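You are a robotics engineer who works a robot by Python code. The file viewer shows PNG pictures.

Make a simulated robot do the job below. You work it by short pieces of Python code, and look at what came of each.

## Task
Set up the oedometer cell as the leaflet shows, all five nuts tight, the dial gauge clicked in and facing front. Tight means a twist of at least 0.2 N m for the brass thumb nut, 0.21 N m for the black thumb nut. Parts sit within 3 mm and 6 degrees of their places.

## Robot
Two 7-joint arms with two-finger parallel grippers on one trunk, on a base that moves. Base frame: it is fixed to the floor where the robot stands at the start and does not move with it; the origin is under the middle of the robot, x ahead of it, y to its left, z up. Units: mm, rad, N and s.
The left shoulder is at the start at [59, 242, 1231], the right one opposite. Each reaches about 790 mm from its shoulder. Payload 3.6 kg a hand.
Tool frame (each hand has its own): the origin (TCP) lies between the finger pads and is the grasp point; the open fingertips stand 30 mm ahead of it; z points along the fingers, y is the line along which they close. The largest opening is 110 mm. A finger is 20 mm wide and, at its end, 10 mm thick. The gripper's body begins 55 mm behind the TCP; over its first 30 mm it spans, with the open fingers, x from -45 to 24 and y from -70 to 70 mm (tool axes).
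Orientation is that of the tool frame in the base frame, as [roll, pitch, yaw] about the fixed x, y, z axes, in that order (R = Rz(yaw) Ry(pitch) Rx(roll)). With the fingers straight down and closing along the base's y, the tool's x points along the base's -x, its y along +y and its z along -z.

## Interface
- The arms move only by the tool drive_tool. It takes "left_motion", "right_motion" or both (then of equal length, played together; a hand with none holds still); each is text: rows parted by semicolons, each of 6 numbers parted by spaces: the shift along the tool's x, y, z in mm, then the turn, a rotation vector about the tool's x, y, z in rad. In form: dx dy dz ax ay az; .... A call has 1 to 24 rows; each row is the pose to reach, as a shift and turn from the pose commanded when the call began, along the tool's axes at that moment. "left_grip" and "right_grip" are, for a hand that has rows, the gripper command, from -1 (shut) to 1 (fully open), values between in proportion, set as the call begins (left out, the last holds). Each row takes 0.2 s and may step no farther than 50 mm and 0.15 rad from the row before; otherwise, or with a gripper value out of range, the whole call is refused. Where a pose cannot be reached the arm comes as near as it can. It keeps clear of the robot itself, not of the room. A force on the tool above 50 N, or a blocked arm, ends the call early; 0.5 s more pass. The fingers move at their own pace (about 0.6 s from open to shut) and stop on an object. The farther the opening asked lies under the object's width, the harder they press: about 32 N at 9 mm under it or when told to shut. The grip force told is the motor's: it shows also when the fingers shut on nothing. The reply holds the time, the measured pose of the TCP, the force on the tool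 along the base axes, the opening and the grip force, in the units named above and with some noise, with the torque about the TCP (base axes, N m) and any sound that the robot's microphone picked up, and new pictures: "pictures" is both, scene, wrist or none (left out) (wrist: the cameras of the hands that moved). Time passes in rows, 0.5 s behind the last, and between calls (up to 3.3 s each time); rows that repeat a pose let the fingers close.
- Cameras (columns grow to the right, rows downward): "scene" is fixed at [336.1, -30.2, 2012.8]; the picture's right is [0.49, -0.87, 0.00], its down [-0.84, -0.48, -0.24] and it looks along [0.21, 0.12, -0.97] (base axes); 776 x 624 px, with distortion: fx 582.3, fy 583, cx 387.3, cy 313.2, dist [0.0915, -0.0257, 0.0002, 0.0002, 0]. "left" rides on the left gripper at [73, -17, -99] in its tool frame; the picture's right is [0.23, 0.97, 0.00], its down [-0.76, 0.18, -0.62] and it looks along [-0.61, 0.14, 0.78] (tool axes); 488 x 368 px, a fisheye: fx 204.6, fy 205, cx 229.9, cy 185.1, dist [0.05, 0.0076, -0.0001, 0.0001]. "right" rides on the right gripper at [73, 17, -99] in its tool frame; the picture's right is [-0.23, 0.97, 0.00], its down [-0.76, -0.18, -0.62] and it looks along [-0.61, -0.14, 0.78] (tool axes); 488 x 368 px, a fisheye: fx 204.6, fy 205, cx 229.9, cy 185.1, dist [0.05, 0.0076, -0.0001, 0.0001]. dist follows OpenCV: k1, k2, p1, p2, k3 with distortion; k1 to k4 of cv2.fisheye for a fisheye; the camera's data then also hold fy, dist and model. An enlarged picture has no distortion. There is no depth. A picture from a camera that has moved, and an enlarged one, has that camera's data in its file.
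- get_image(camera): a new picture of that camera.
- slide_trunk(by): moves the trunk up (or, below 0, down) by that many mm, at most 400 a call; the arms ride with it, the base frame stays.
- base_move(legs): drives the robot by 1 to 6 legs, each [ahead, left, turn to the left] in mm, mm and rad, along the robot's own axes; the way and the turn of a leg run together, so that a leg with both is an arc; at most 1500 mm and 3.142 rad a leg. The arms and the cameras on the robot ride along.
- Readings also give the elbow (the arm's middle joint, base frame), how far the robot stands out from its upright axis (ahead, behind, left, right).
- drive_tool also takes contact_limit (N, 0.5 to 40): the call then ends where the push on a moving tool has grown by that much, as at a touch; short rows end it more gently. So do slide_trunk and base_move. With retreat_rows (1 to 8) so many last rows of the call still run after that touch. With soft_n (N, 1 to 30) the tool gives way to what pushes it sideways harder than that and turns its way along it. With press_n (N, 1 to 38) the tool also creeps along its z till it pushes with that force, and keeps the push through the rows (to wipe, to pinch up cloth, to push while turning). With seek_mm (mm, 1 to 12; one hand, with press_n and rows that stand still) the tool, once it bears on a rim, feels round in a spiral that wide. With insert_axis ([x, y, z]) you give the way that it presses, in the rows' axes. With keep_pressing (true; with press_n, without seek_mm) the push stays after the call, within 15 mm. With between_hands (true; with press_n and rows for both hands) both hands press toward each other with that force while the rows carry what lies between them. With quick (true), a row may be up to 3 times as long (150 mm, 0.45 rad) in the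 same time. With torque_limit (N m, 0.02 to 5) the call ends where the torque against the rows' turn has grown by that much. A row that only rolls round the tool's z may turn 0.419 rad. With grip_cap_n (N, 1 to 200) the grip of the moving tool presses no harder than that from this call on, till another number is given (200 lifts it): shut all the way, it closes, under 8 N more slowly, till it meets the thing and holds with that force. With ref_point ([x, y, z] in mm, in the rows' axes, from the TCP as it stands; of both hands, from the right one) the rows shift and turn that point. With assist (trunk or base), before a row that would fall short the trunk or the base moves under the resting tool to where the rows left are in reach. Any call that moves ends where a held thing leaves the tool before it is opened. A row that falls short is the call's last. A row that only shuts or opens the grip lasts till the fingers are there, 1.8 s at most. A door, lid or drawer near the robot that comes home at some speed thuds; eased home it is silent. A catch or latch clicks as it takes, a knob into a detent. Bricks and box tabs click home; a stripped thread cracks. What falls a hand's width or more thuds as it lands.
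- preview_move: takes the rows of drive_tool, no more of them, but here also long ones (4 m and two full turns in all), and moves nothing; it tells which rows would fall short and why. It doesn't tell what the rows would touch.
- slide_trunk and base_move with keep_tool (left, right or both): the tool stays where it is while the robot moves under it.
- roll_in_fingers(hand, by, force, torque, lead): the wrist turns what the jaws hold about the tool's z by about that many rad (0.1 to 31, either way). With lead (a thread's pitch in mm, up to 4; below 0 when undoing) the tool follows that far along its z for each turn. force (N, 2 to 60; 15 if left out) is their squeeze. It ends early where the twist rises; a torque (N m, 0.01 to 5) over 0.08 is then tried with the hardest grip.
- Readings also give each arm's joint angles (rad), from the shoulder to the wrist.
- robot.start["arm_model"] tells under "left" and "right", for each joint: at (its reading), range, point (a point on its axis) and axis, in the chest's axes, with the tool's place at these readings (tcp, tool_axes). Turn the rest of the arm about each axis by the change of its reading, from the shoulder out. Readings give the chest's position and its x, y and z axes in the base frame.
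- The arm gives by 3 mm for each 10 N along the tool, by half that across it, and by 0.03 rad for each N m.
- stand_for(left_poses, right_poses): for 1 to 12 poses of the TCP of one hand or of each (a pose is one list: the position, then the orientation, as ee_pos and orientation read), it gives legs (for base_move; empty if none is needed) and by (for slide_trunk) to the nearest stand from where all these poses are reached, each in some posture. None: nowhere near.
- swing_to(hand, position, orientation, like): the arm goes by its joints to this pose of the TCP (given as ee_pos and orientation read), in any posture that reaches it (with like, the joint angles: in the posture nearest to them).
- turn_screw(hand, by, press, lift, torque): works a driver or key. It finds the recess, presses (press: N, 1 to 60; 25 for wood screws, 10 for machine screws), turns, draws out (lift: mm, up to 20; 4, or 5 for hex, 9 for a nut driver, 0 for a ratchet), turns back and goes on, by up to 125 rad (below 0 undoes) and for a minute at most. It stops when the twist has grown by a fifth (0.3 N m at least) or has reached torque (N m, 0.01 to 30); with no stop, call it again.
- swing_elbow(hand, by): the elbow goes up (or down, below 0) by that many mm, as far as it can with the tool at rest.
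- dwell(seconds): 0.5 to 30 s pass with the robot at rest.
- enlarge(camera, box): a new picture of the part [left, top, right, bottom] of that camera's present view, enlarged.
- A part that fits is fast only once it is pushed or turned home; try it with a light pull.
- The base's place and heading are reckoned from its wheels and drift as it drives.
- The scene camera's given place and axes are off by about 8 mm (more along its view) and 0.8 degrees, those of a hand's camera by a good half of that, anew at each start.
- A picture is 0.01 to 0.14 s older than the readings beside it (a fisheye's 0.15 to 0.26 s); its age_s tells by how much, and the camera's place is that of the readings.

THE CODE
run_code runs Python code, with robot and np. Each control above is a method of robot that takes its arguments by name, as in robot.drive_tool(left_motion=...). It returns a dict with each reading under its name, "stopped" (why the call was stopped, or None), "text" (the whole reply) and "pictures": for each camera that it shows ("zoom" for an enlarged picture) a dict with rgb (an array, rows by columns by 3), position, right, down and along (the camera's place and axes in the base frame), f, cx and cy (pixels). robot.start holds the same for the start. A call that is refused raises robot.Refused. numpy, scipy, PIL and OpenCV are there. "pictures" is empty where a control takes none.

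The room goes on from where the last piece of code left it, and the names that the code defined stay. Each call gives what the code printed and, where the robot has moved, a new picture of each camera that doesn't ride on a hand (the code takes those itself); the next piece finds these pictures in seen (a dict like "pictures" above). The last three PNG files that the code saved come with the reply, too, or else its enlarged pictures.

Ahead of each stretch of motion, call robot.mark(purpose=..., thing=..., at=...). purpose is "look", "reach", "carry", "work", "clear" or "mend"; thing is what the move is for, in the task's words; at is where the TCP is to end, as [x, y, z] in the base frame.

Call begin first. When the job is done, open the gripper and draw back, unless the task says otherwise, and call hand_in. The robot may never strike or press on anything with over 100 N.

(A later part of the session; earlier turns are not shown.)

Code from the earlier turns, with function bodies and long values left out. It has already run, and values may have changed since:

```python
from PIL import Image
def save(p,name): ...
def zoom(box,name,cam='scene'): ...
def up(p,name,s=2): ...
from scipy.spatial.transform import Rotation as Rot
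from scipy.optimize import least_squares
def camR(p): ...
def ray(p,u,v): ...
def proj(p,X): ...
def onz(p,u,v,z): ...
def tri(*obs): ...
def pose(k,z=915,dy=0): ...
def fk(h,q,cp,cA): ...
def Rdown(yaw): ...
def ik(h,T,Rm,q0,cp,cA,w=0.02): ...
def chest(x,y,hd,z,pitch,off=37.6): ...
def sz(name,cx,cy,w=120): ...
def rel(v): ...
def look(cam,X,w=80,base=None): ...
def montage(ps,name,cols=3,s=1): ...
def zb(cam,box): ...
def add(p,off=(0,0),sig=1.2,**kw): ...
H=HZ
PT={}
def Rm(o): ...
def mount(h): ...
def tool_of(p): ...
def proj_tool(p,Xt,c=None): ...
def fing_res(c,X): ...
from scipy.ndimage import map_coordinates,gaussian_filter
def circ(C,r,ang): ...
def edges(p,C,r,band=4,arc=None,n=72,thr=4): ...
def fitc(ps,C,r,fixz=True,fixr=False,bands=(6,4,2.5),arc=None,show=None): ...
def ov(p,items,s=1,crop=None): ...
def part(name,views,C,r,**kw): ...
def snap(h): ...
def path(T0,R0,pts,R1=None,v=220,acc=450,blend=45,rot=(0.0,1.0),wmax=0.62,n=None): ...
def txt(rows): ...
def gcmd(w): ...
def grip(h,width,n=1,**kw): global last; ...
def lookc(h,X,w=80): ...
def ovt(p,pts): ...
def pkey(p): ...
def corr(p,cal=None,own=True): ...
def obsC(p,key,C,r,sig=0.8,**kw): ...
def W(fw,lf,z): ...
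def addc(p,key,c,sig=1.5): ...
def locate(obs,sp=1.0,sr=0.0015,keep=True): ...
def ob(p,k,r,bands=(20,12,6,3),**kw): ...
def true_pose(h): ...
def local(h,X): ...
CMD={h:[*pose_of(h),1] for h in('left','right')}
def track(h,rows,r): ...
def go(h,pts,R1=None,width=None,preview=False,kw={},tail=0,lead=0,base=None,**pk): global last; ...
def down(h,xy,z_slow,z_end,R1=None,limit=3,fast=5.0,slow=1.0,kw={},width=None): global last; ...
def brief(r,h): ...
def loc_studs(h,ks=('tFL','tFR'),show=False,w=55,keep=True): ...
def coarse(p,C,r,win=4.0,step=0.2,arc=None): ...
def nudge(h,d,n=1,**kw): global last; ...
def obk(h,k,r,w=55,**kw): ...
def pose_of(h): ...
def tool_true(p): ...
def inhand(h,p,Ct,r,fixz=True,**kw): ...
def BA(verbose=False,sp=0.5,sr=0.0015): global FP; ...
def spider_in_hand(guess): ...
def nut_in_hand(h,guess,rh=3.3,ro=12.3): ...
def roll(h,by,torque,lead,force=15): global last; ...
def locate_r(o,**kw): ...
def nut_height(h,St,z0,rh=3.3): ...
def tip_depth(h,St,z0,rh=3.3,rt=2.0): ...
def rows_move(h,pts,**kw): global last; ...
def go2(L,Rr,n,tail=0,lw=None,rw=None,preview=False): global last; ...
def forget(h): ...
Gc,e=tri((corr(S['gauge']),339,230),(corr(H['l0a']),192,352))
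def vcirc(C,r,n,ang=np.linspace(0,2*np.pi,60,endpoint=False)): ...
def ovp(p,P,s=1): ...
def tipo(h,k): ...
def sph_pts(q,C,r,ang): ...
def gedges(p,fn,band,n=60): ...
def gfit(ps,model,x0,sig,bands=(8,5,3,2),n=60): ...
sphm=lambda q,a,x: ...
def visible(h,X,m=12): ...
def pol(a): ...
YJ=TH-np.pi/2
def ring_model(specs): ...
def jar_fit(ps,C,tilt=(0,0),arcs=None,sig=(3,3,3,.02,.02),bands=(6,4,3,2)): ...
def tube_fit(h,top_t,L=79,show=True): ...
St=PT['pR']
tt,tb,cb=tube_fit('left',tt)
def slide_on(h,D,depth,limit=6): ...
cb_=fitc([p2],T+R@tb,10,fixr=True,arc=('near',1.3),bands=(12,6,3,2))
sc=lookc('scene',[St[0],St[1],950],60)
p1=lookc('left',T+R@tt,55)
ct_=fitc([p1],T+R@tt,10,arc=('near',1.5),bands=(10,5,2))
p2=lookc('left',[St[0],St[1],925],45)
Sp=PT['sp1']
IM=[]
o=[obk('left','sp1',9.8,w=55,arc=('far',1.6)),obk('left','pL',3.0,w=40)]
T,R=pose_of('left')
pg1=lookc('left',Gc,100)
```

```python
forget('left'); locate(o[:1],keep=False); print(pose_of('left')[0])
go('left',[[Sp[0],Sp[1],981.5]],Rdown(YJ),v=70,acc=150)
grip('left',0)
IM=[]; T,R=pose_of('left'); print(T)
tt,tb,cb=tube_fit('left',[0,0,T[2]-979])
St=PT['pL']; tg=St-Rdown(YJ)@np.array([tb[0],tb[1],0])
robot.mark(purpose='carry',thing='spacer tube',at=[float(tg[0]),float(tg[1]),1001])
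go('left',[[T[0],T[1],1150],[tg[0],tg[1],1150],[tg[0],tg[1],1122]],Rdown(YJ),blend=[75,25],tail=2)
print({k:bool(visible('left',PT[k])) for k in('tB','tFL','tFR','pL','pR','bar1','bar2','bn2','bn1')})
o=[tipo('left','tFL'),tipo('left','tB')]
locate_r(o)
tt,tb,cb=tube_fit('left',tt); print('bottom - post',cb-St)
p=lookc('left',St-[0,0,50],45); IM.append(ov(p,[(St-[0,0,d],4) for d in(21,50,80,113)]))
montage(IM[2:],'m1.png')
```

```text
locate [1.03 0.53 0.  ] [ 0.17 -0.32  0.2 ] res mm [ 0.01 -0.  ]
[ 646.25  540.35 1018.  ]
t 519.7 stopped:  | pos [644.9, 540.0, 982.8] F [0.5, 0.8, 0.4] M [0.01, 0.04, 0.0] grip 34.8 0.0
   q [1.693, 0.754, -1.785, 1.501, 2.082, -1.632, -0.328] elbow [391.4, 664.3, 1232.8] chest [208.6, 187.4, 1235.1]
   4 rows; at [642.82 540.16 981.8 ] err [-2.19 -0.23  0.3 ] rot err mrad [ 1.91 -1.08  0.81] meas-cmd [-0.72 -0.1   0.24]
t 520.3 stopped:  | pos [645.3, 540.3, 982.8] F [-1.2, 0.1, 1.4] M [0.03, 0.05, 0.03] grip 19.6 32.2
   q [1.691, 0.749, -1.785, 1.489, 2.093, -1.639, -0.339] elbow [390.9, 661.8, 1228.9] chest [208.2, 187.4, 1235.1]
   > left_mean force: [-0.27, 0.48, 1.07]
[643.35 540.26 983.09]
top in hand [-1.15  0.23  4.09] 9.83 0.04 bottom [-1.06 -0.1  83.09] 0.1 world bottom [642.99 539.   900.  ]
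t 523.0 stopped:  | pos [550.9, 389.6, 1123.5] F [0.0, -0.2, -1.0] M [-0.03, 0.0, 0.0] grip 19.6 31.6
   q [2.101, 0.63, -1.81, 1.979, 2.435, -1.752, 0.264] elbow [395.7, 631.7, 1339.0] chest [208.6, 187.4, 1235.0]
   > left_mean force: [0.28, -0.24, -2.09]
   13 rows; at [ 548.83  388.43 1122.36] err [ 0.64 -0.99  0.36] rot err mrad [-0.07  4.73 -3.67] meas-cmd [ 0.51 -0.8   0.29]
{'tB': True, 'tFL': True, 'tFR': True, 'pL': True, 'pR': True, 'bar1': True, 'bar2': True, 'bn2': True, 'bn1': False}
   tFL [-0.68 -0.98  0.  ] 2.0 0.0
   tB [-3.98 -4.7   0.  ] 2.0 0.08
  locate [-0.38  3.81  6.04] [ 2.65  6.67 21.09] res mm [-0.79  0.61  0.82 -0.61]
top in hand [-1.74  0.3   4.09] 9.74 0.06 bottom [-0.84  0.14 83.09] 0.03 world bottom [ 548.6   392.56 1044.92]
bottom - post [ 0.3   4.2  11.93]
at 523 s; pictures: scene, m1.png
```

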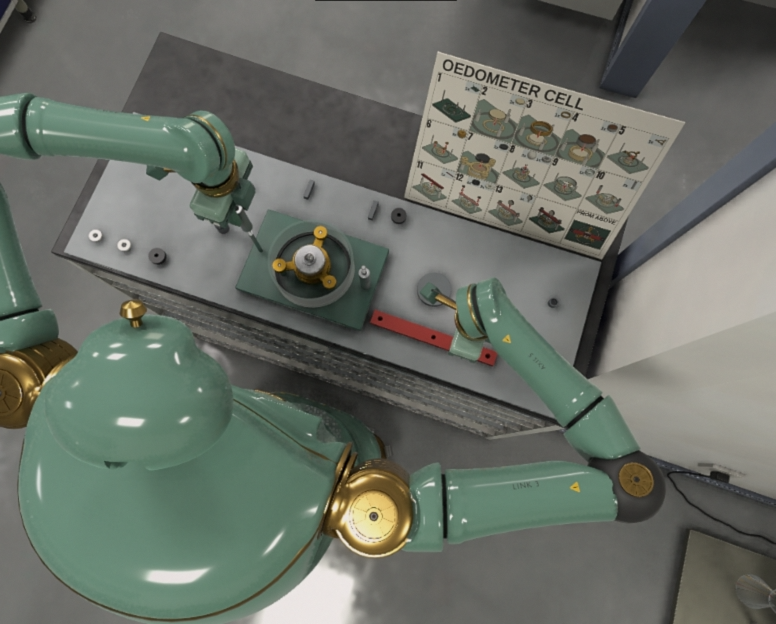

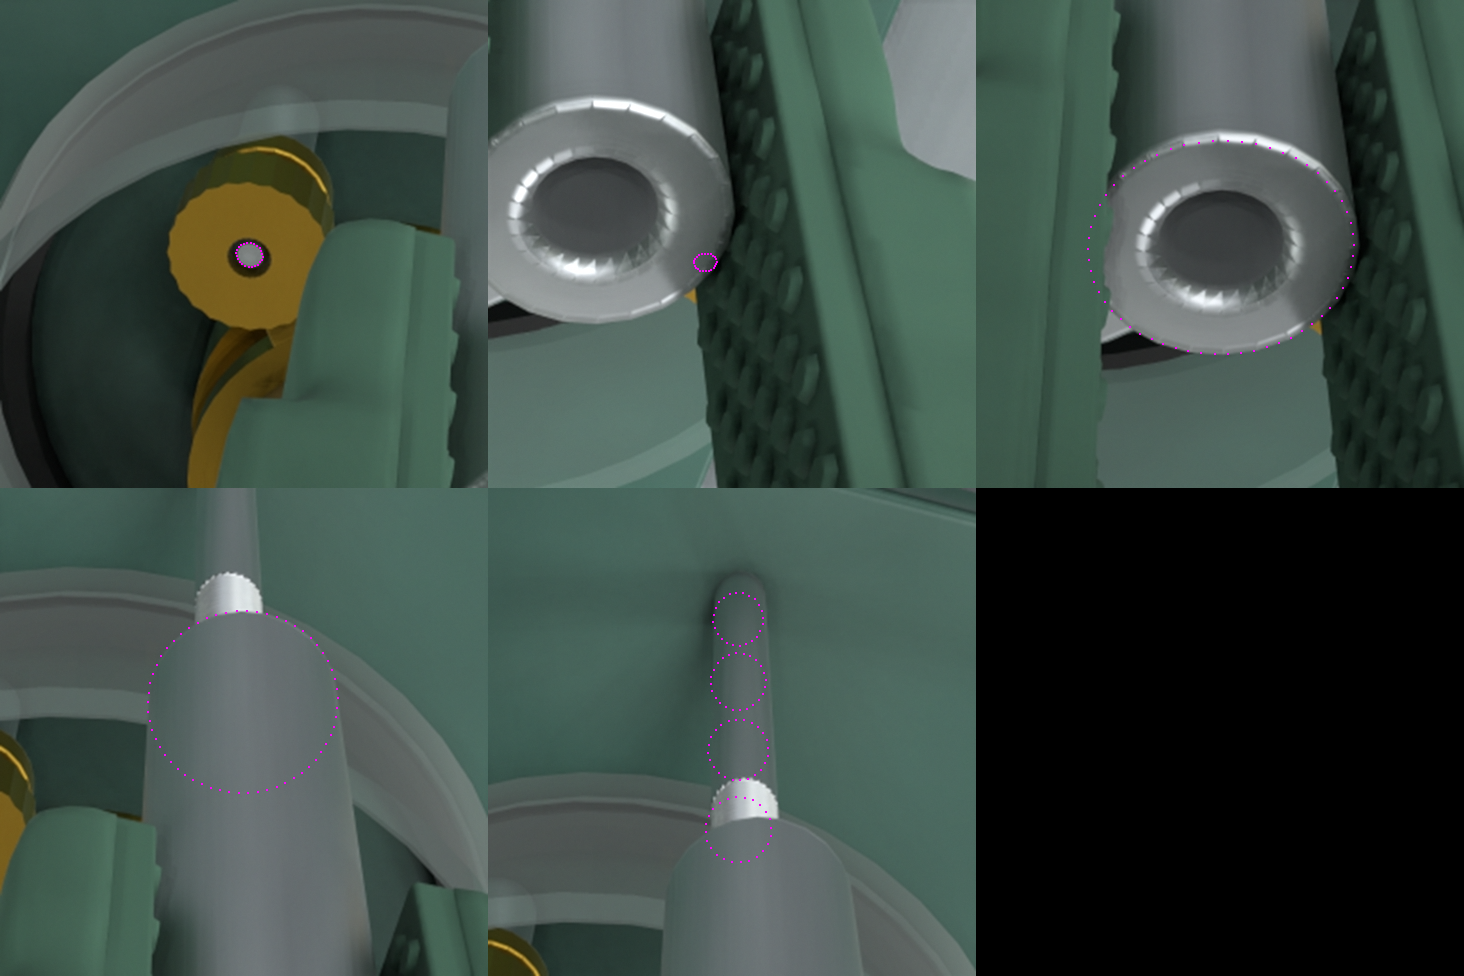

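```python
forget('left'); IM=[]
PT['thL']=PT['pL']-[0,0,21.8]; PT['thR']=PT['pR']-[0,0,21.8]; PT['ftL']=np.r_[PT['pL'][:2],919.7]
o=[tipo('left','tFL'),obk('left','thL',4.05,w=25,arc=('near',1.3),fixr=True),obk('left','ftL',4.0,w=25,arc=('near',1.3),fixr=True)]
locate(o,keep=False)
tt,tb,cb=tube_fit('left',[-1.15,0.1,4.09]); D=cb-St; print('bottom - post',D,pose_of('left')[0])
sc=lookc('scene',St,50)
IM.append(np.array(Image.fromarray(ov(sc,[(cb,10),(St,3)])).resize((488,395))))
montage(IM,'m1.png')
```

```text
tFL [-0.68 -0.98  0.  ] 2.0 0.0
   thL [-0.82 -1.34  0.  ] 4.05 0.03
   ftL [-0.48 -1.6   0.  ] 4.0 0.07
  locate [0.73 1.63 1.6 ] [0.76 1.35 1.15] res mm [ 0.01  0.08  0.06  0.01 -0.06 -0.09]
top in hand [-1.82  0.29  4.09] 9.75 0.05 bottom [-0.95  0.12 83.09] 0.03 world bottom [ 549.3   389.31 1040.78]
bottom - post [1.   0.95 7.78] [ 549.5   390.17 1123.87]
at 523 s; pictures: m1.png
```

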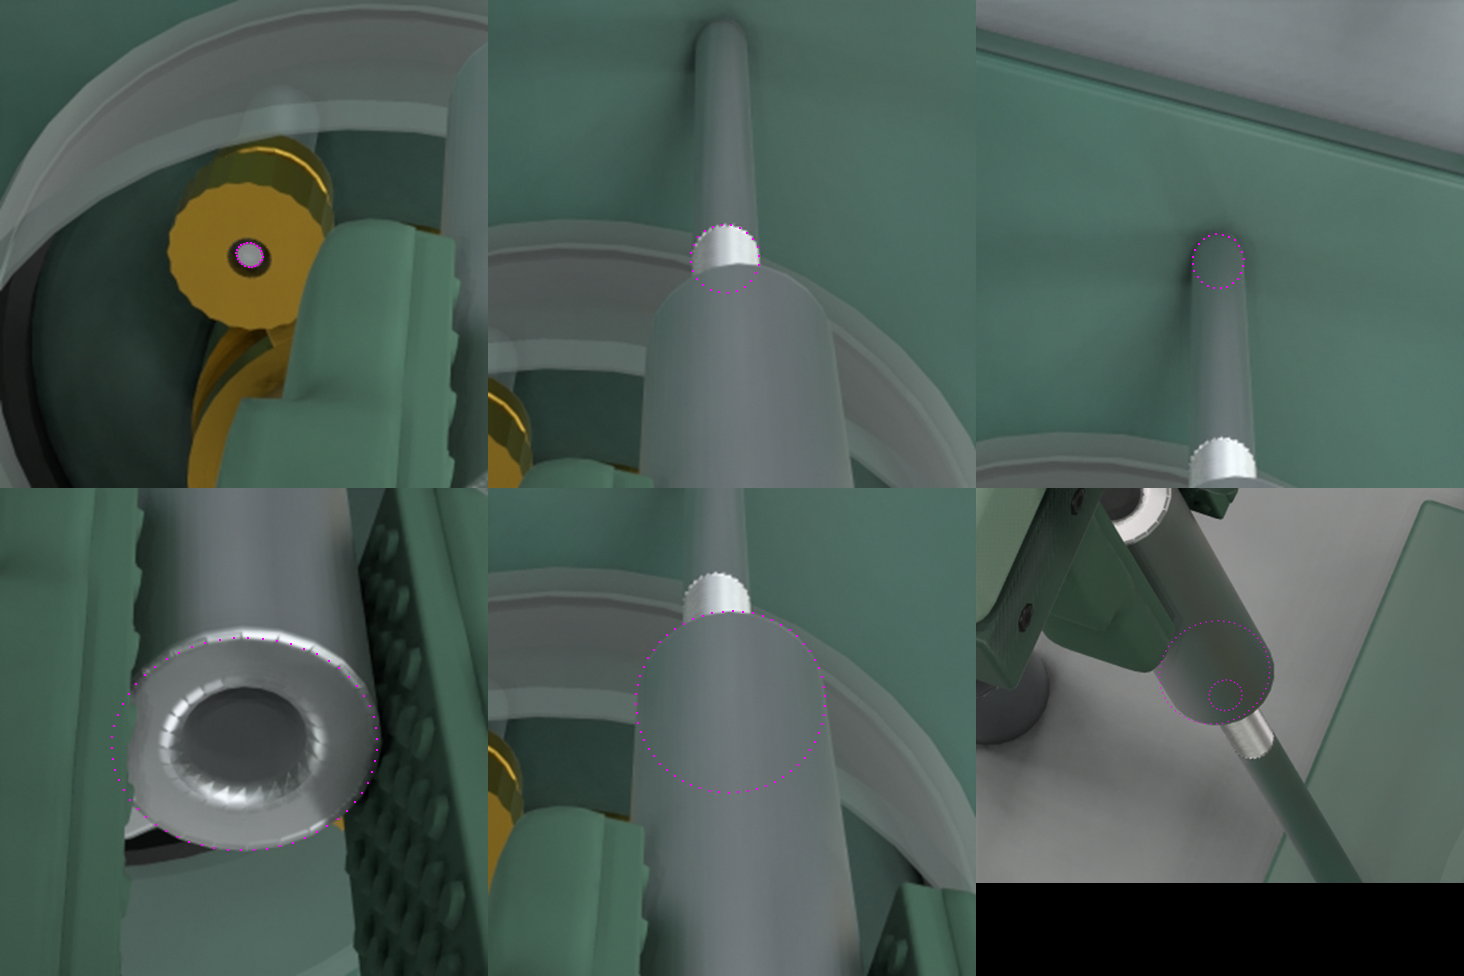

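```python
slide_on('left',D,113.5,limit=8)
T,R=pose_of('left'); print('bottom z',(T+R@tb)[2])
IM=[]; o=[tipo('left','tFL')]; locate(o,keep=False); T,R=pose_of('left'); print('bottom z',(T+R@tb)[2])
p=lookc('left',St-[0,0,60],110); montage([ov(p,[([St[0],St[1],919.7],10)])],'m1.png',s=1.4)
```

```text
t 530.8 stopped: stopped in row 20 (left hand): the force on the tool changed by as much as was asked; the commanded pose now l | pos [548.8, 389.1, 1001.7] F [-1.9, -0.9, -1.2] M [-0.01, -0.01, -0.04] grip 19.6 31.9
   q [1.824, 0.625, -1.876, 2.011, 2.054, -1.576, 0.264] elbow [414.6, 635.0, 1263.5] chest [208.4, 187.4, 1235.0]
   at [ 547.19  388.76 1001.26]
bottom z 918.1737433105717
   tFL [-1.45  0.14  0.  ] 2.0 0.03
  locate [1.31 0.03 0.15] [-0.04 -0.4   0.4 ] res mm [0.01 0.  ]
bottom z 918.3427651234997
at 531 s; pictures: scene, m1.png
```

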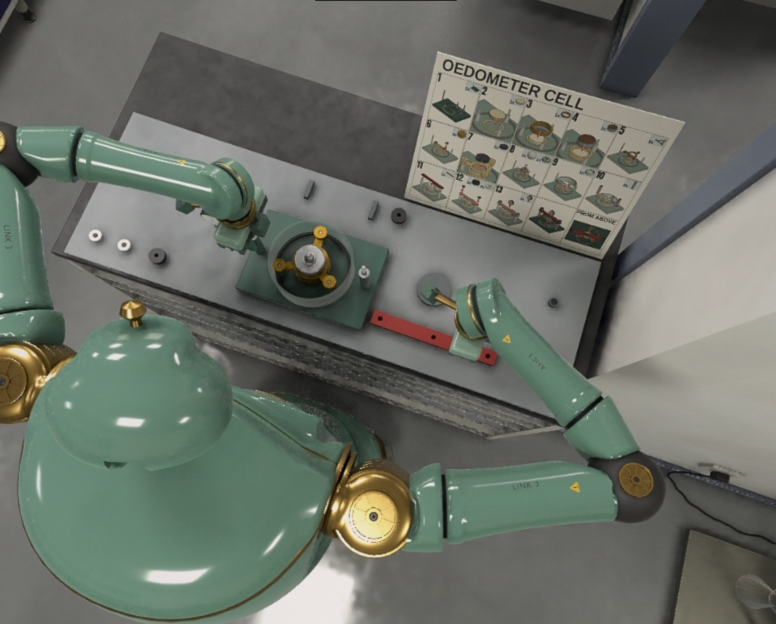

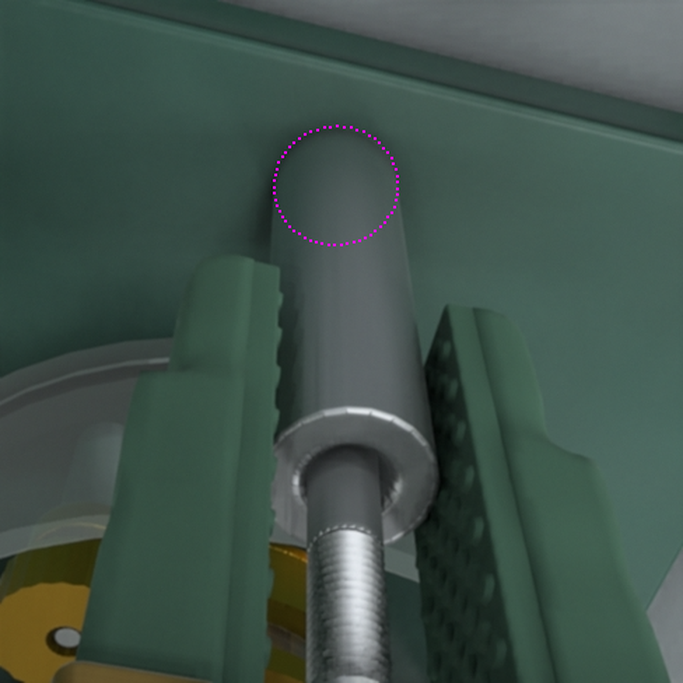

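```python
IM=[]
PT['bar3']=2*PT['bar2']-PT['bar1']
print({k:bool(visible('right',PT[k])) for k in('bar1','bar2','bar3','bn2')})
sb=lookc('scene',PT['bar3'],90); 
p2=lookc('right',PT['bar2'],50); p3=lookc('right',PT['bar3'],50)
for nm,ps,r0 in(('bar2',[p2],4.7),('bar3',[p3],5.0),('bar3',[H['r0a']],5.0),('bar3',[sb],5.0)):
    c=coarse(ps[0],PT[nm],r0); c=fitc(ps,c,r0,bands=(6,3,2)); print(nm,c,c[0]-PT[nm]); IM.append(ov(ps[0],[c[:2]])[:488,:488])
print(PT['bar1'],PT['bar2'],np.linalg.norm(PT['bar1']-PT['bar2']),np.arctan2(PT['bar2'][0]-PT['bar1'][0],PT['bar1'][1]-PT['bar2'][1]))
up(snap('right'),'w.png'); montage(IM,'m1.png',cols=2)
```

```text
{'bar1': False, 'bar2': True, 'bar3': True, 'bn2': False}
bar2 (array([569.09,   7.67, 910.42]), 4.696801189245866, 0.05) [-1.02  1.36  0.  ]
bar3 (array([ 589.68, -100.45,  910.42]), 5.081383597182915, 0.04) [-0.67  1.58  0.  ]
bar3 (array([ 590.7 , -101.61,  910.42]), 5.046769837347166, 0.0) [0.35 0.42 0.  ]
bar3 (array([ 590.83, -101.62,  910.42]), 5.06257582784383, 0.05) [0.49 0.41 0.  ]
[549.87 114.66 910.42] [570.11   6.32 910.42] 110.22092275821747 0.1846433177861461
at 531 s; pictures: w.png, m1.png
```

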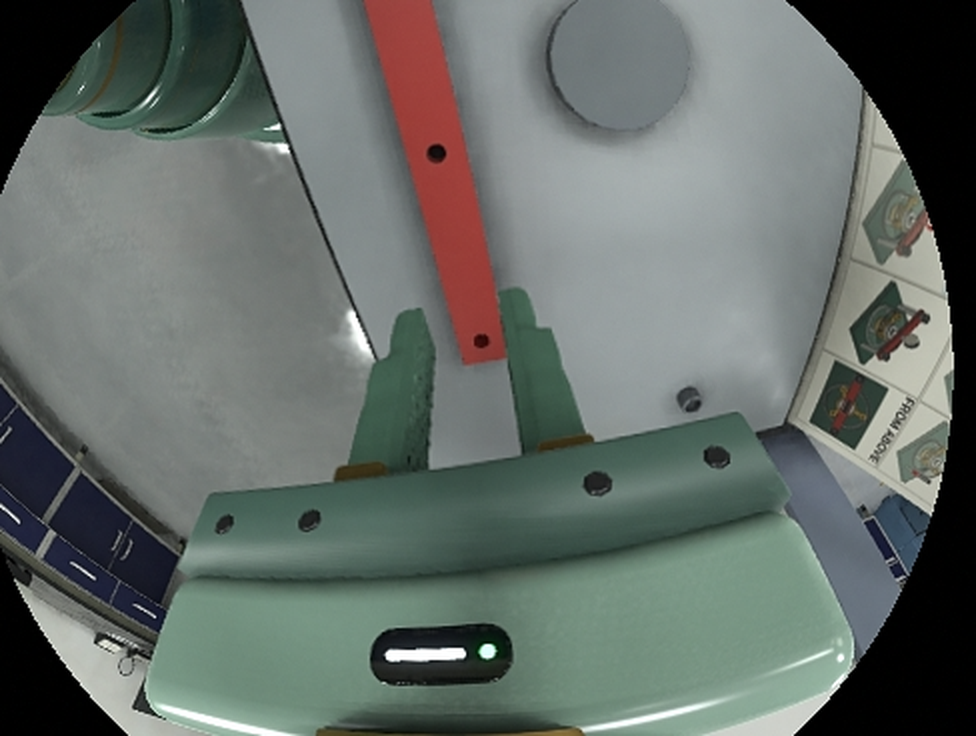

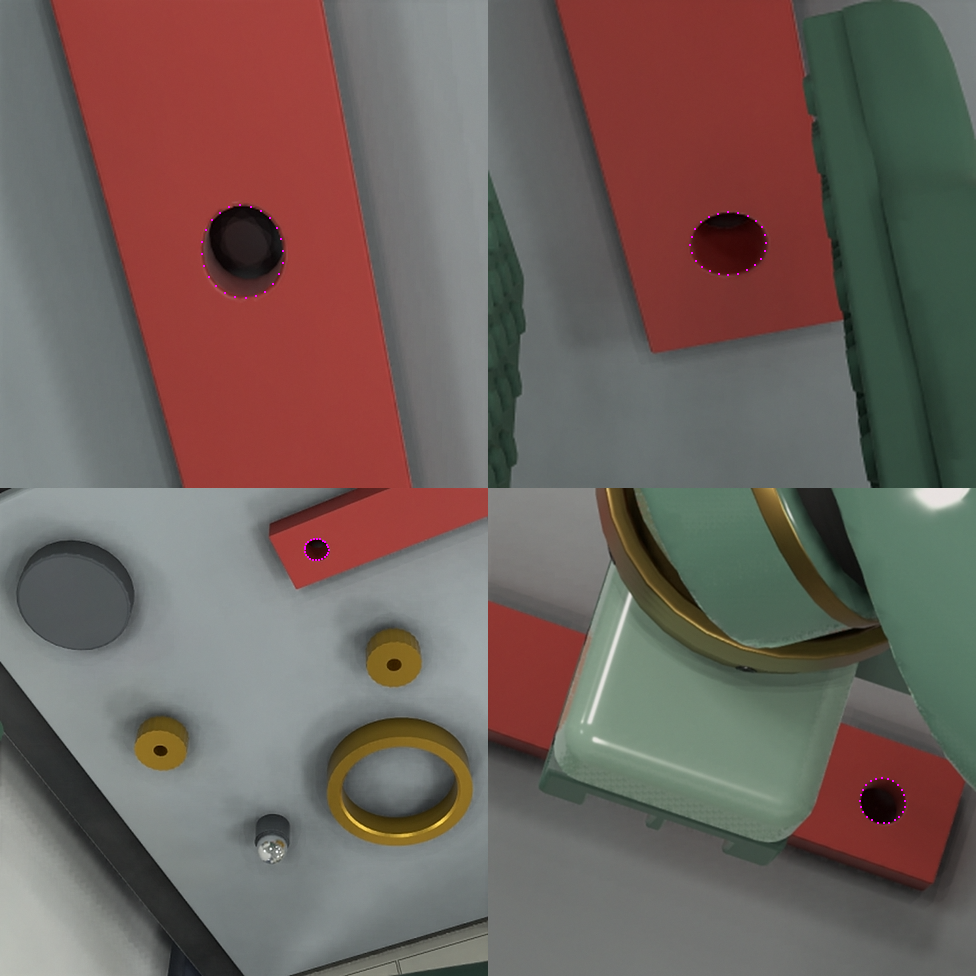

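```python
ps=robot.get_image(camera='scene')['pictures']['scene']; 
z=zb('scene',[130,170,480,450]); save(z,'a.png')
montage([snap('left'),snap('right')],'b.png',2,1.5)
```

```text
at 531 s; pictures: a.png, b.png
```

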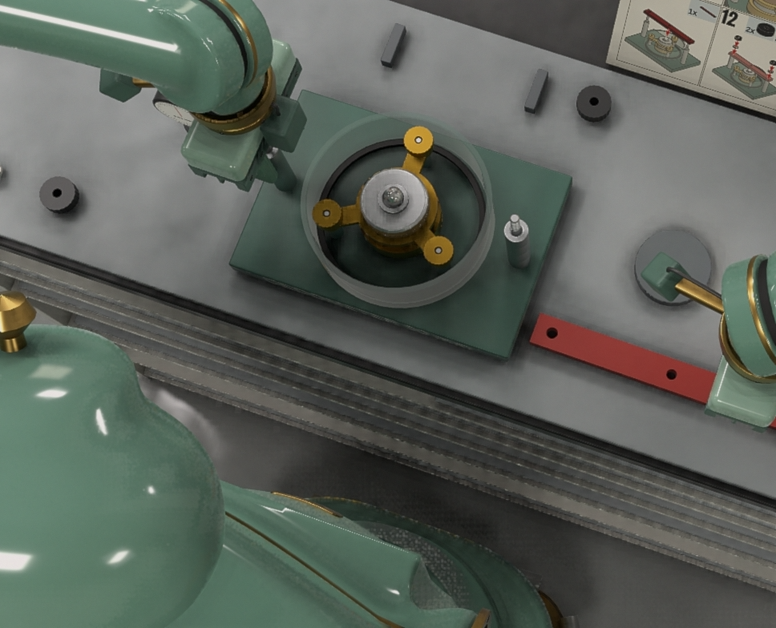

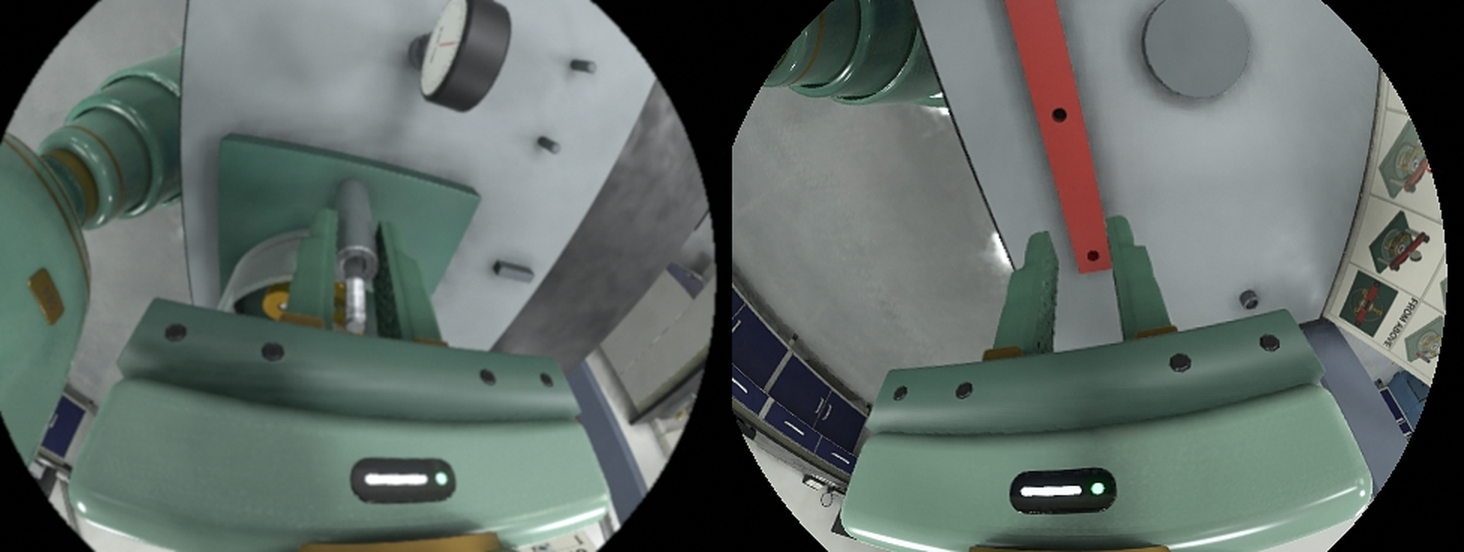

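```python
z=zb('scene',[395,125,515,230]); save(z,'a.png')
z=zb('scene',[480,160,600,260]); save(z,'b.png')
```

```text
at 531 s; pictures: a.png, b.png
```

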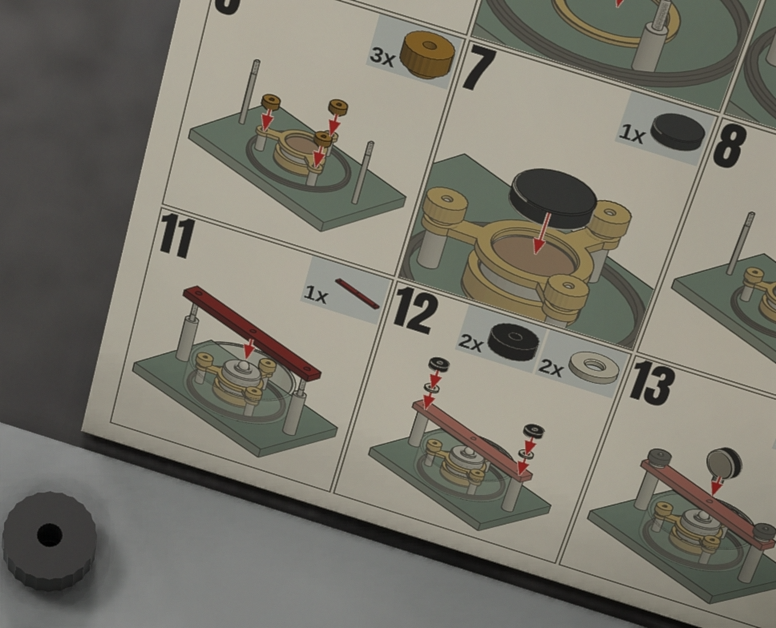

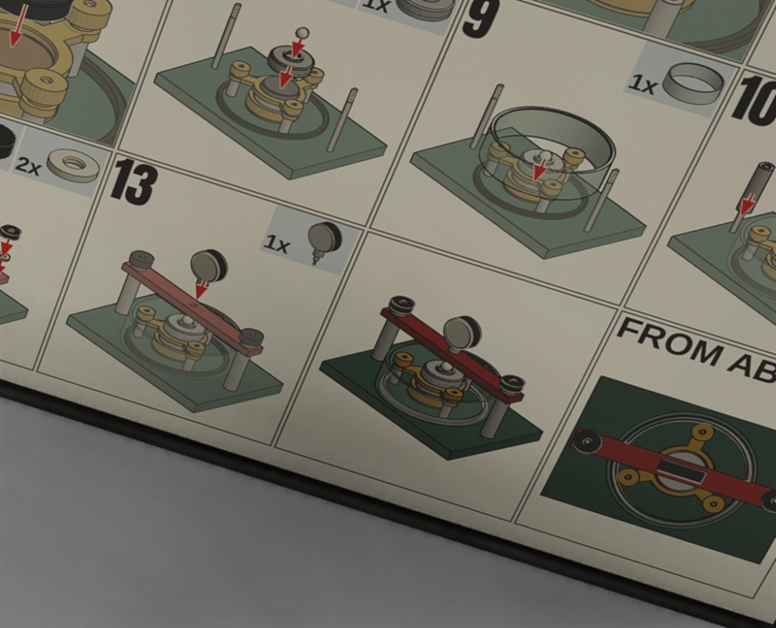

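```python
robot.mark(purpose='clear',thing='spacer tube',at=[548,388,1090])
grip('left',38)
hb=np.arctan2(*(PT['bar1']-PT['bar3'])[[1,0]])-np.pi/2; print('bar heading',hb)
T,_=pose_of('left')
Lp=([np.r_[T[:2],1105],np.r_[PT['W2'][:2],1075],np.r_[PT['W2'][:2],957]],Rdown(YJ),dict(blend=[35,70]))
Rp=([np.r_[PT['bar2'][:2],995],np.r_[PT['bar2'][:2],958]],Rdown(hb-np.pi/2),dict(n=7,delay=6,blend=30))
go2(Lp,Rp,14,2,preview=True)
robot.mark(purpose='reach',thing='red bar and white washer',at=[*PT['bar2'][:2],958])
go2(Lp,Rp,14,2,rw=48)
montage([snap('left'),snap('right')],'b.png',2,1.5)
```

```text
t 531.3 stopped:  | pos [549.4, 388.6, 1003.0] F [0.6, -0.1, -0.2] M [0.0, -0.01, -0.02] grip 37.8 0.0
   q [1.822, 0.625, -1.876, 2.009, 2.054, -1.574, 0.262] elbow [414.6, 635.0, 1263.5] chest [208.6, 187.4, 1235.0]
   > left_mean force: [-0.52, -0.08, -0.12]
bar heading 0.18464331778614618
every row is in reach
t 534.7 stopped:  | pos [423.3, 629.5, 957.2] F [-0.4, 0.1, 0.9] M [0.02, -0.03, -0.02] grip 37.8 0.2
   q [1.78, 1.513, -1.986, 2.197, 1.85, -1.564, -0.4] elbow [167.6, 740.0, 1224.9] chest [208.4, 187.6, 1235.0]
   > left_mean force: [-0.01, -0.32, 0.06]
   left at [422.36 629.66 956.45] err [-1.02  0.94 -0.55] rot [-3.7   0.21 -4.03]
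t 534.7 stopped:  | pos [571.3, 5.6, 959.5] F [-0.4, -0.9, 1.1] M [-0.01, -0.03, 0.01] grip 47.6 0.1
   q [1.672, 1.049, -1.878, 2.241, -2.238, 1.59, -0.827] elbow [496.3, -265.8, 1222.7] chest [208.4, 187.6, 1235.0]
   > right_mean force: [-0.27, 0.19, -0.22]
   right at [570.47   5.08 958.44] err [ 0.37 -1.24  0.44] rot [-0.21  5.69  4.52]
at 535 s; pictures: scene, b.png
```

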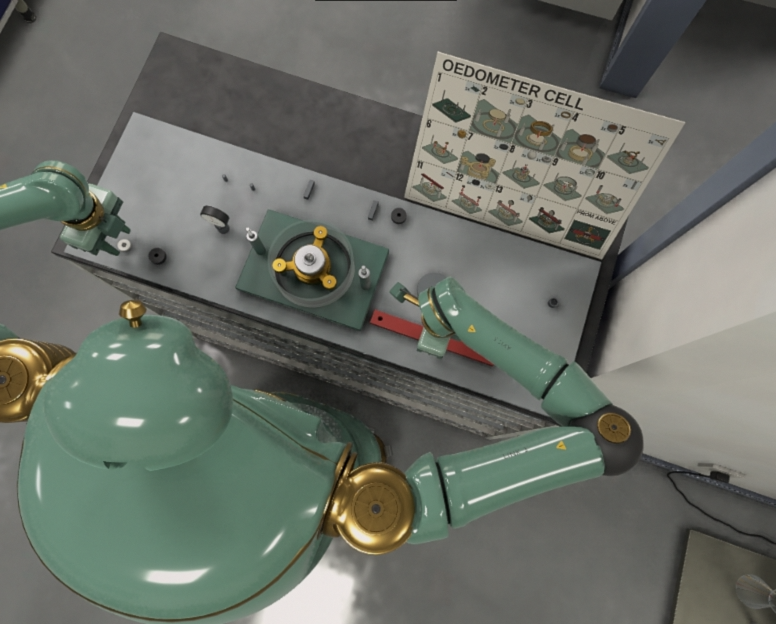

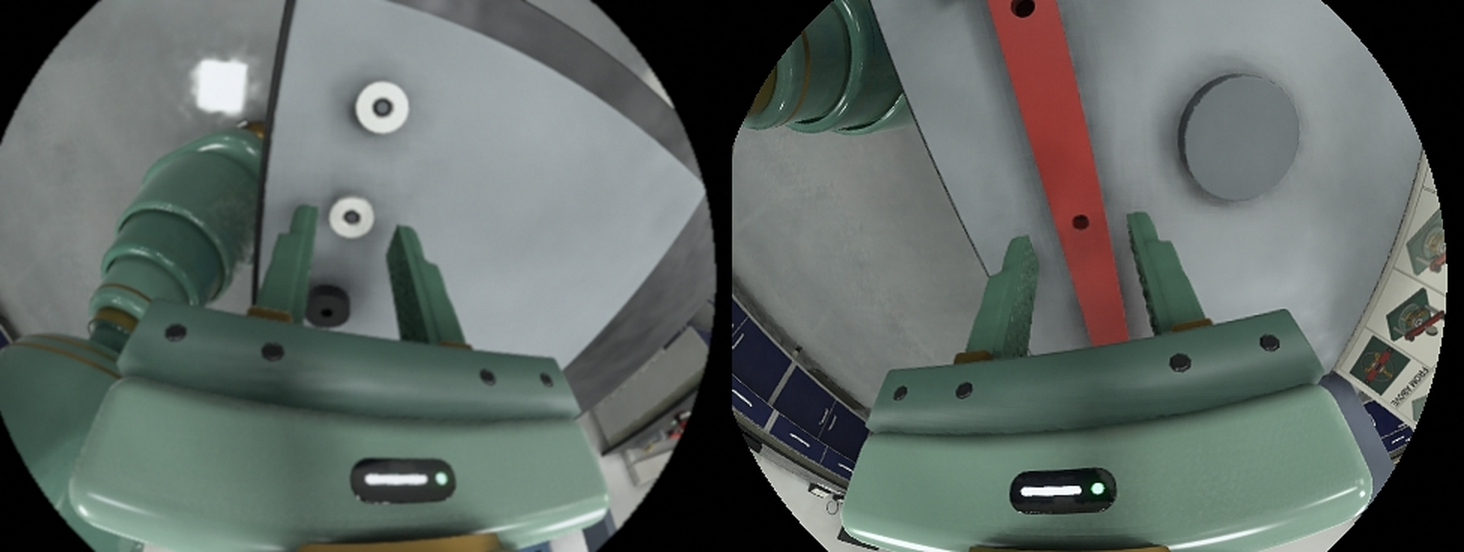

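```python
IM=[]
o=[obk('right','bar2',4.7,w=40),obk('right','bar1',5.05,w=50)]
def linefit(p,A,B,bands=(8,4,2.5),n=40,thr=4):
    q=corr(p); g=gaussian_filter(p['rgb'].astype(float),(0.8,0.8,0)); A=np.array(A,float);B=np.array(B,float)
    for band in bands:
        t=np.linspace(0,1,n)[:,None]; X=A+t*(B-A); U=proj(q,X); Tt=proj(q,X+1e-3*(B-A))-U; Tt/=np.linalg.norm(Tt,axis=1)[:,None]; N=np.c_[Tt[:,1],-Tt[:,0]]
        s=np.arange(-band-1,band+1.01,0.25); Pp=U[:,None]+s[None,:,None]*N[:,None]
        ok=(Pp.min(1)>2).all(1)&(Pp[:,:,0].max(1)<g.shape[1]-3)&(Pp[:,:,1].max(1)<g.shape[0]-3)
        V=np.stack([map_coordinates(g[:,:,c],[Pp[:,:,1],Pp[:,:,0]],order=1,mode='nearest') for c in range(3)],-1)
        G=gaussian_filter(np.linalg.norm(V[:,4:]-V[:,:-4],axis=2),(0,1.5)); ss=s[2:-2]; j=G.argmax(1); ok&=(G.max(1)>thr)&(j>0)&(j<len(ss)-1)
        E=(U+ss[j][:,None]*N)[ok]; Pw=np.array([onz(q,u,v,A[2]) for u,v in E])
        d=(B-A)/np.linalg.norm(B-A); nrm=np.cross([0,0,1],d); tt=(Pw-A)@d/np.linalg.norm(B-A); e=(Pw-A)@nrm
        s_=least_squares(lambda x:e-x[0]*(1-tt)-x[1]*tt,[np.median(e)]*2,loss='cauchy',f_scale=0.15)
        A=A+nrm*s_.x[0]; B=B+nrm*s_.x[1]
    return A,B,round(float(np.median(np.abs(s_.fun))),2),int(ok.sum())
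fb=np.array([np.cos(hb),np.sin(hb),0]); lb=np.array([-np.sin(hb),np.cos(hb),0])
pb=lookc('right',PT['bar2']+40*lb,200); E=[]
for s in(-15,15):
    A,B,e,n=linefit(pb,PT['bar2']+s*fb-15*lb,PT['bar2']+s*fb+95*lb); print(s,(A-PT['bar2'])@fb,(B-PT['bar2'])@fb,e,n); E.append(np.linspace(A,B,25))
IM.append(ovp(pb,np.vstack(E)))
ol=[obk('left','W2',12,w=60),obk('left','W1',12,w=70)]
montage(IM,'a.png',3,1)
print(pose_of('right')[0],pose_of('left')[0])
```

```text
bar2 [ 0.35 -0.43  0.  ] 4.73 0.07
   bar1 [-0.   -0.37  0.  ] 5.13 0.04
-15 -13.789288210741624 -13.963739425130841 0.0 40
15 14.186561549558284 14.02674065473243 0.0 40
   W2 [-1.53 -0.06  0.  ] 11.9 0.03
   W1 [-1.54 -0.61  0.  ] 11.86 0.03
[570.47   5.08 958.44] [422.36 629.66 956.45]
at 535 s; pictures: a.png
```

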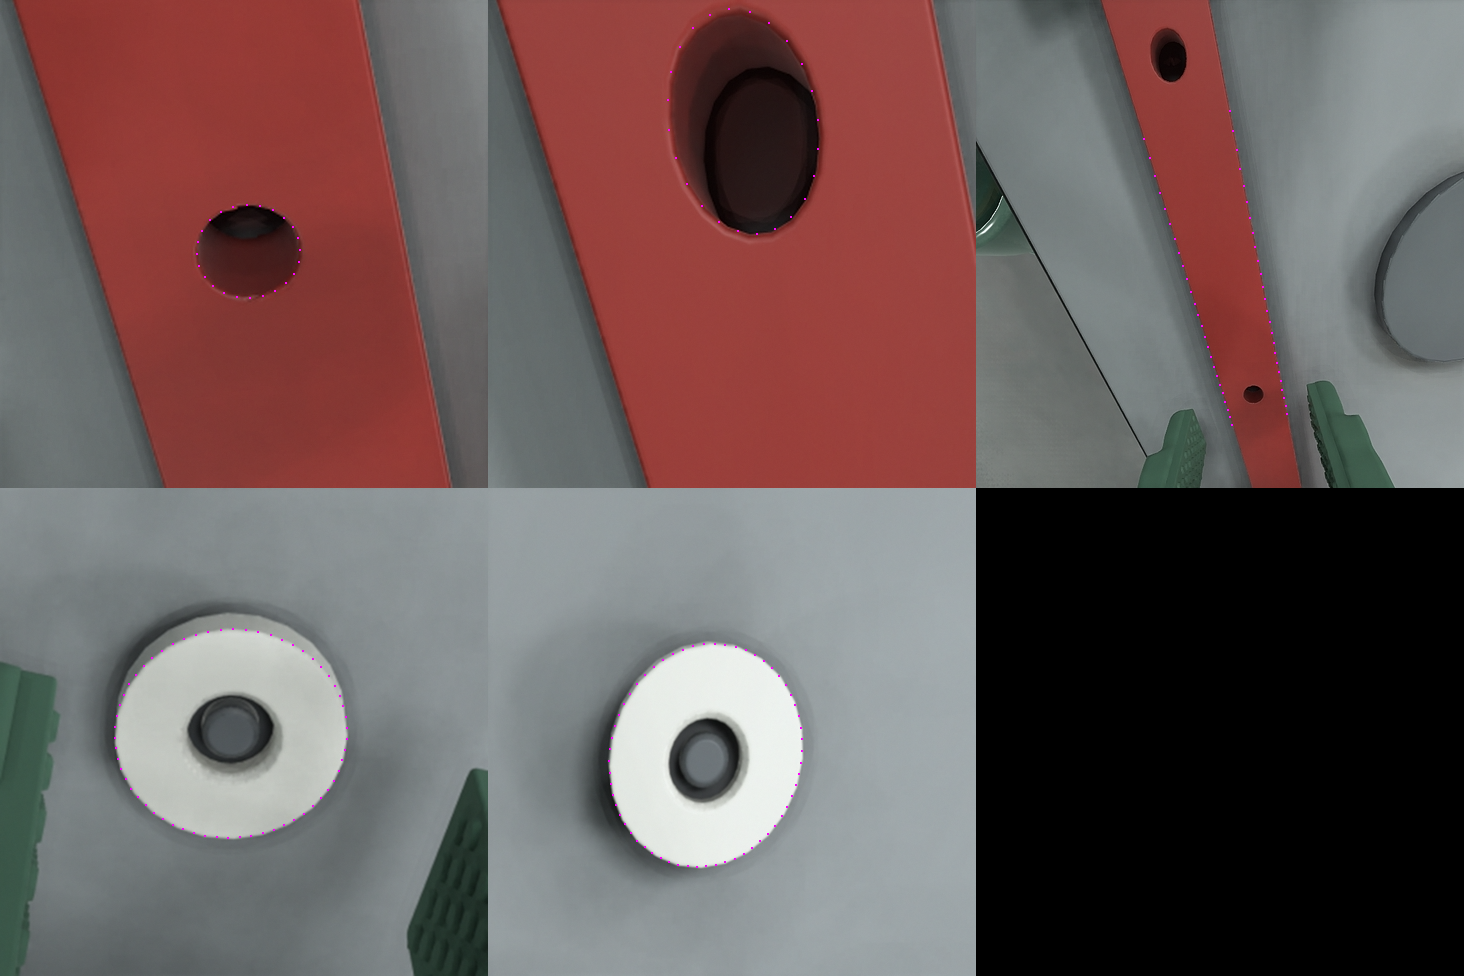

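```python
locate(o); locate(ol)
print(pose_of('right')[0],pose_of('left')[0])
for h in('left','right'):
    T,R=pose_of(h); CMD[h]=[T,R,3]
hb=0.186
Lp=([np.r_[PT['W2'][:2],950],np.r_[PT['W2'][:2],936.5]],Rdown(YJ),dict(blend=4,rot=(0,.5)))
Rp=([np.r_[PT['bar2'][:2],950],np.r_[PT['bar2'][:2],932.3]],Rdown(hb-np.pi/2),dict(blend=4,rot=(0,.5)))
robot.mark(purpose='reach',thing='red bar and white washer',at=[*PT['bar2'][:2],932.3])
go2(Lp,Rp,5,2)
IM=[]
ctb=inhand('right',lookc('right',PT['bar2'],60),[0,0,22],4.7)
pb=lookc('right',PT['bar2'],120); pw=lookc('left',PT['W2'],90)
montage([pb,pw],'a.png',2,1.3)
```

```text
locate [-0.11  0.37 -0.16] [-0.05 -0.   -1.99] res mm [-0.08  0.02  0.05 -0.01]
  locate [1.24 0.68 1.2 ] [ 0.1  -0.49 -0.5 ] res mm [-0.05  0.02  0.05 -0.01]
[570.21   5.45 958.27] [423.61 630.33 957.65]
t 536.2 stopped:  | pos [424.8, 626.7, 936.7] F [0.4, -1.2, -0.7] M [0.01, -0.02, -0.04] grip 37.8 0.2
   q [1.728, 1.489, -2.009, 2.175, 1.777, -1.482, -0.408] elbow [176.5, 740.0, 1224.3] chest [208.5, 187.5, 1235.0]
   > left_mean force: [0.06, -0.06, -0.05]
   left at [423.72 627.55 935.35] err [ 0.34 -1.17 -1.15] rot [-1.94 -0.46  6.14]
t 536.2 stopped:  | pos [570.0, 4.8, 931.5] F [-0.8, 0.3, 0.0] M [0.03, -0.01, -0.01] grip 47.6 0.1
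   q [1.607, 1.033, -1.895, 2.215, -2.288, 1.531, -0.792] elbow [500.6, -262.9, 1212.9] chest [208.5, 187.5, 1235.0]
   > right_mean force: [-0.03, -0.17, -0.13]
   right at [569.73   6.45 933.03] err [-0.37  0.13  0.73] rot [ 3.46 -2.24  1.49]
  in hand [ 0.31  0.08 22.  ] r 4.7 0.07
at 536 s; pictures: scene, a.png
```

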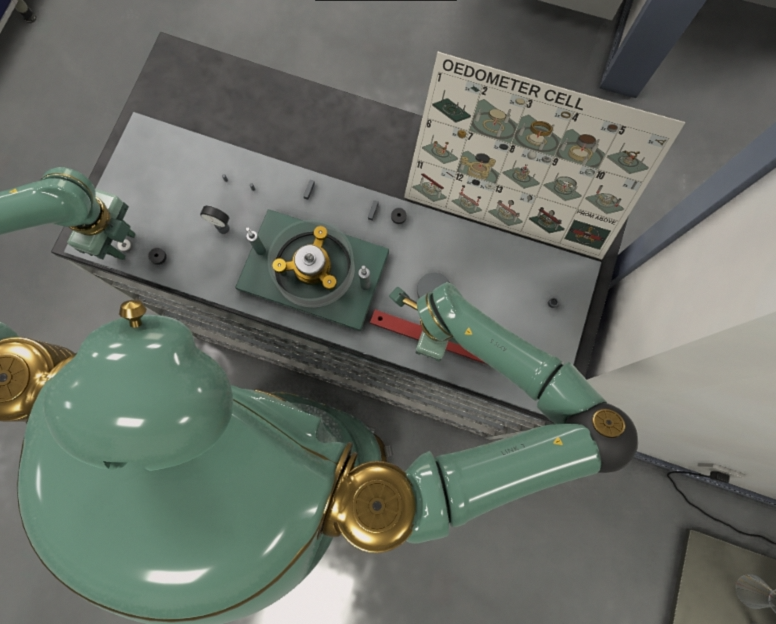

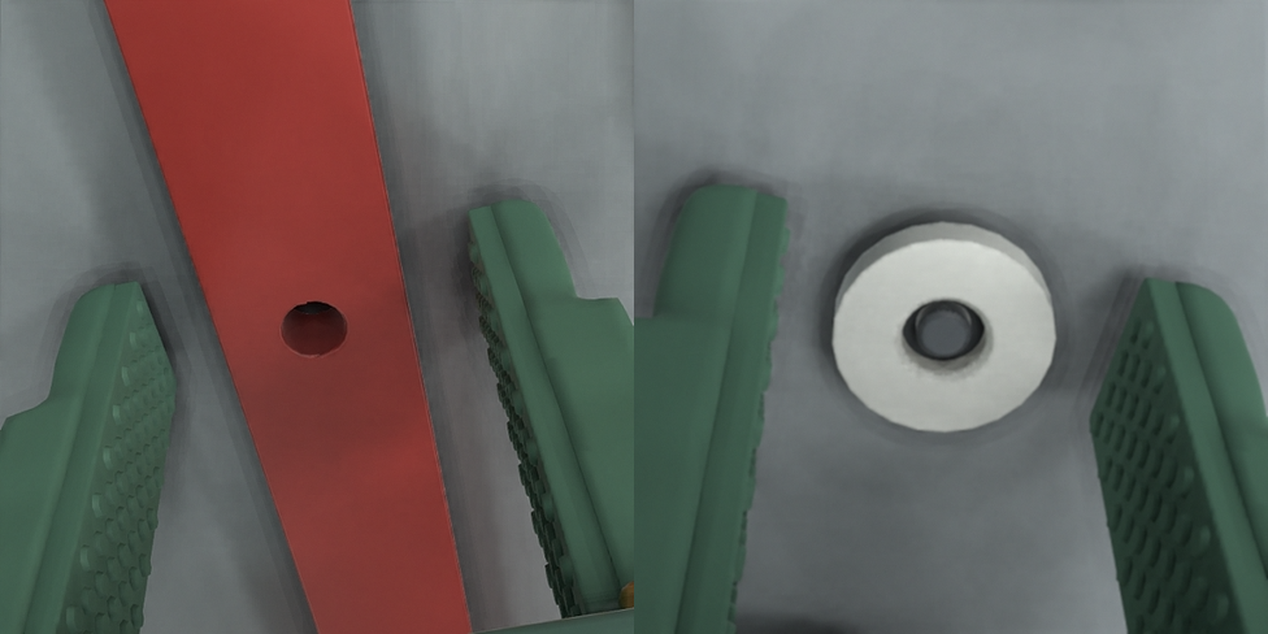

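```python
Zr='0 0 0 0 0 0'
last=r=robot.drive_tool(left_motion=Zr,right_motion=Zr,left_grip=gcmd(17),right_grip=-1,grip_cap_n=200); brief(r,'left'); brief(r,'right')
def bar_in_hand(zt=22):
    T,R=pose_of('right'); p=lookc('right',T+R@np.array([0,0,zt]),50)
    c=coarse(p,T+R@np.array([0,0,zt]),4.7,win=3); c,rr,e=fitc([p],c,4.7,bands=(5,3,2)); IM.append(ov(p,[(c,rr)]))
    lb_=R[:,0]*[1,1,0]; fb_=np.cross(lb_,[0,0,1]); pb=lookc('right',c+45*lb_,190); E=[]; hs=[]; w=[]
    for s in(-14,14):
        A,B,e2,n=linefit(pb,c+s*fb_+18*lb_,c+s*fb_+88*lb_); E.append(np.linspace(A,B,25)); hs.append(np.arctan2(*(B-A)[[1,0]])-np.pi/2); w.append([(A-c)@fb_,(B-c)@fb_])
    IM.append(ovp(pb,np.vstack(E))); w=np.array(w)
    print('bar centre',c,'tool',R.T@(c-T),'r',round(rr,2),'heading',np.round(hs,4),np.round(np.mean(hs),4),'tool heading',round(np.arctan2(lb_[1],lb_[0])-np.pi/2,4),'width',w[1]-w[0],'mid',w.mean(0))
    return c,np.mean(hs)
IM=[]; bar_in_hand()
T,R=pose_of('left'); pw=lookc('left',T+R@np.array([0,0,25.5]),60); ctw,c,rr=inhand('left',pw,[0,0,25.5],12,arc=('far',1.2)); c2,r2,e=fitc([pw],c,5,bands=(8,4,2),arc=('near',1.3)); print(R.T@(c2-T),r2); IM.append(ov(pw,[(c,rr),(c2,r2)]))
montage(IM,'a.png',3,1)
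```

```text
t 537.0 stopped:  | pos [424.5, 626.5, 936.9] F [-0.1, 0.7, 0.9] M [-0.01, 0.02, -0.01] grip 23.0 20.4
   q [1.728, 1.487, -2.009, 2.175, 1.778, -1.484, -0.407] elbow [176.5, 740.0, 1224.3] chest [208.2, 187.5, 1235.1]
   > left_mean force: [-0.26, 0.03, 0.48]
t 537.0 stopped:  | pos [570.2, 4.8, 932.0] F [0.3, -0.3, 1.9] M [0.01, -0.02, 0.01] grip 27.5 32.0
   q [1.607, 1.033, -1.894, 2.213, -2.286, 1.531, -0.794] elbow [496.1, -259.6, 1210.4] chest [208.2, 187.5, 1235.1]
   > right_mean force: [-0.48, -0.19, 0.53]
bar centre [569.85   7.19 911.54] tool [ 0.67  0.04 22.  ] r 4.71 heading [0.19 0.19] 0.186 tool heading 0.1873 width [27.78 27.85] mid [-0.04  0.06]
  in hand [-0.43  0.26 25.5 ] r 11.85 0.03
[ 0.25 -0.14 25.5 ] 4.508768270339921
at 537 s; pictures: scene, a.png
```

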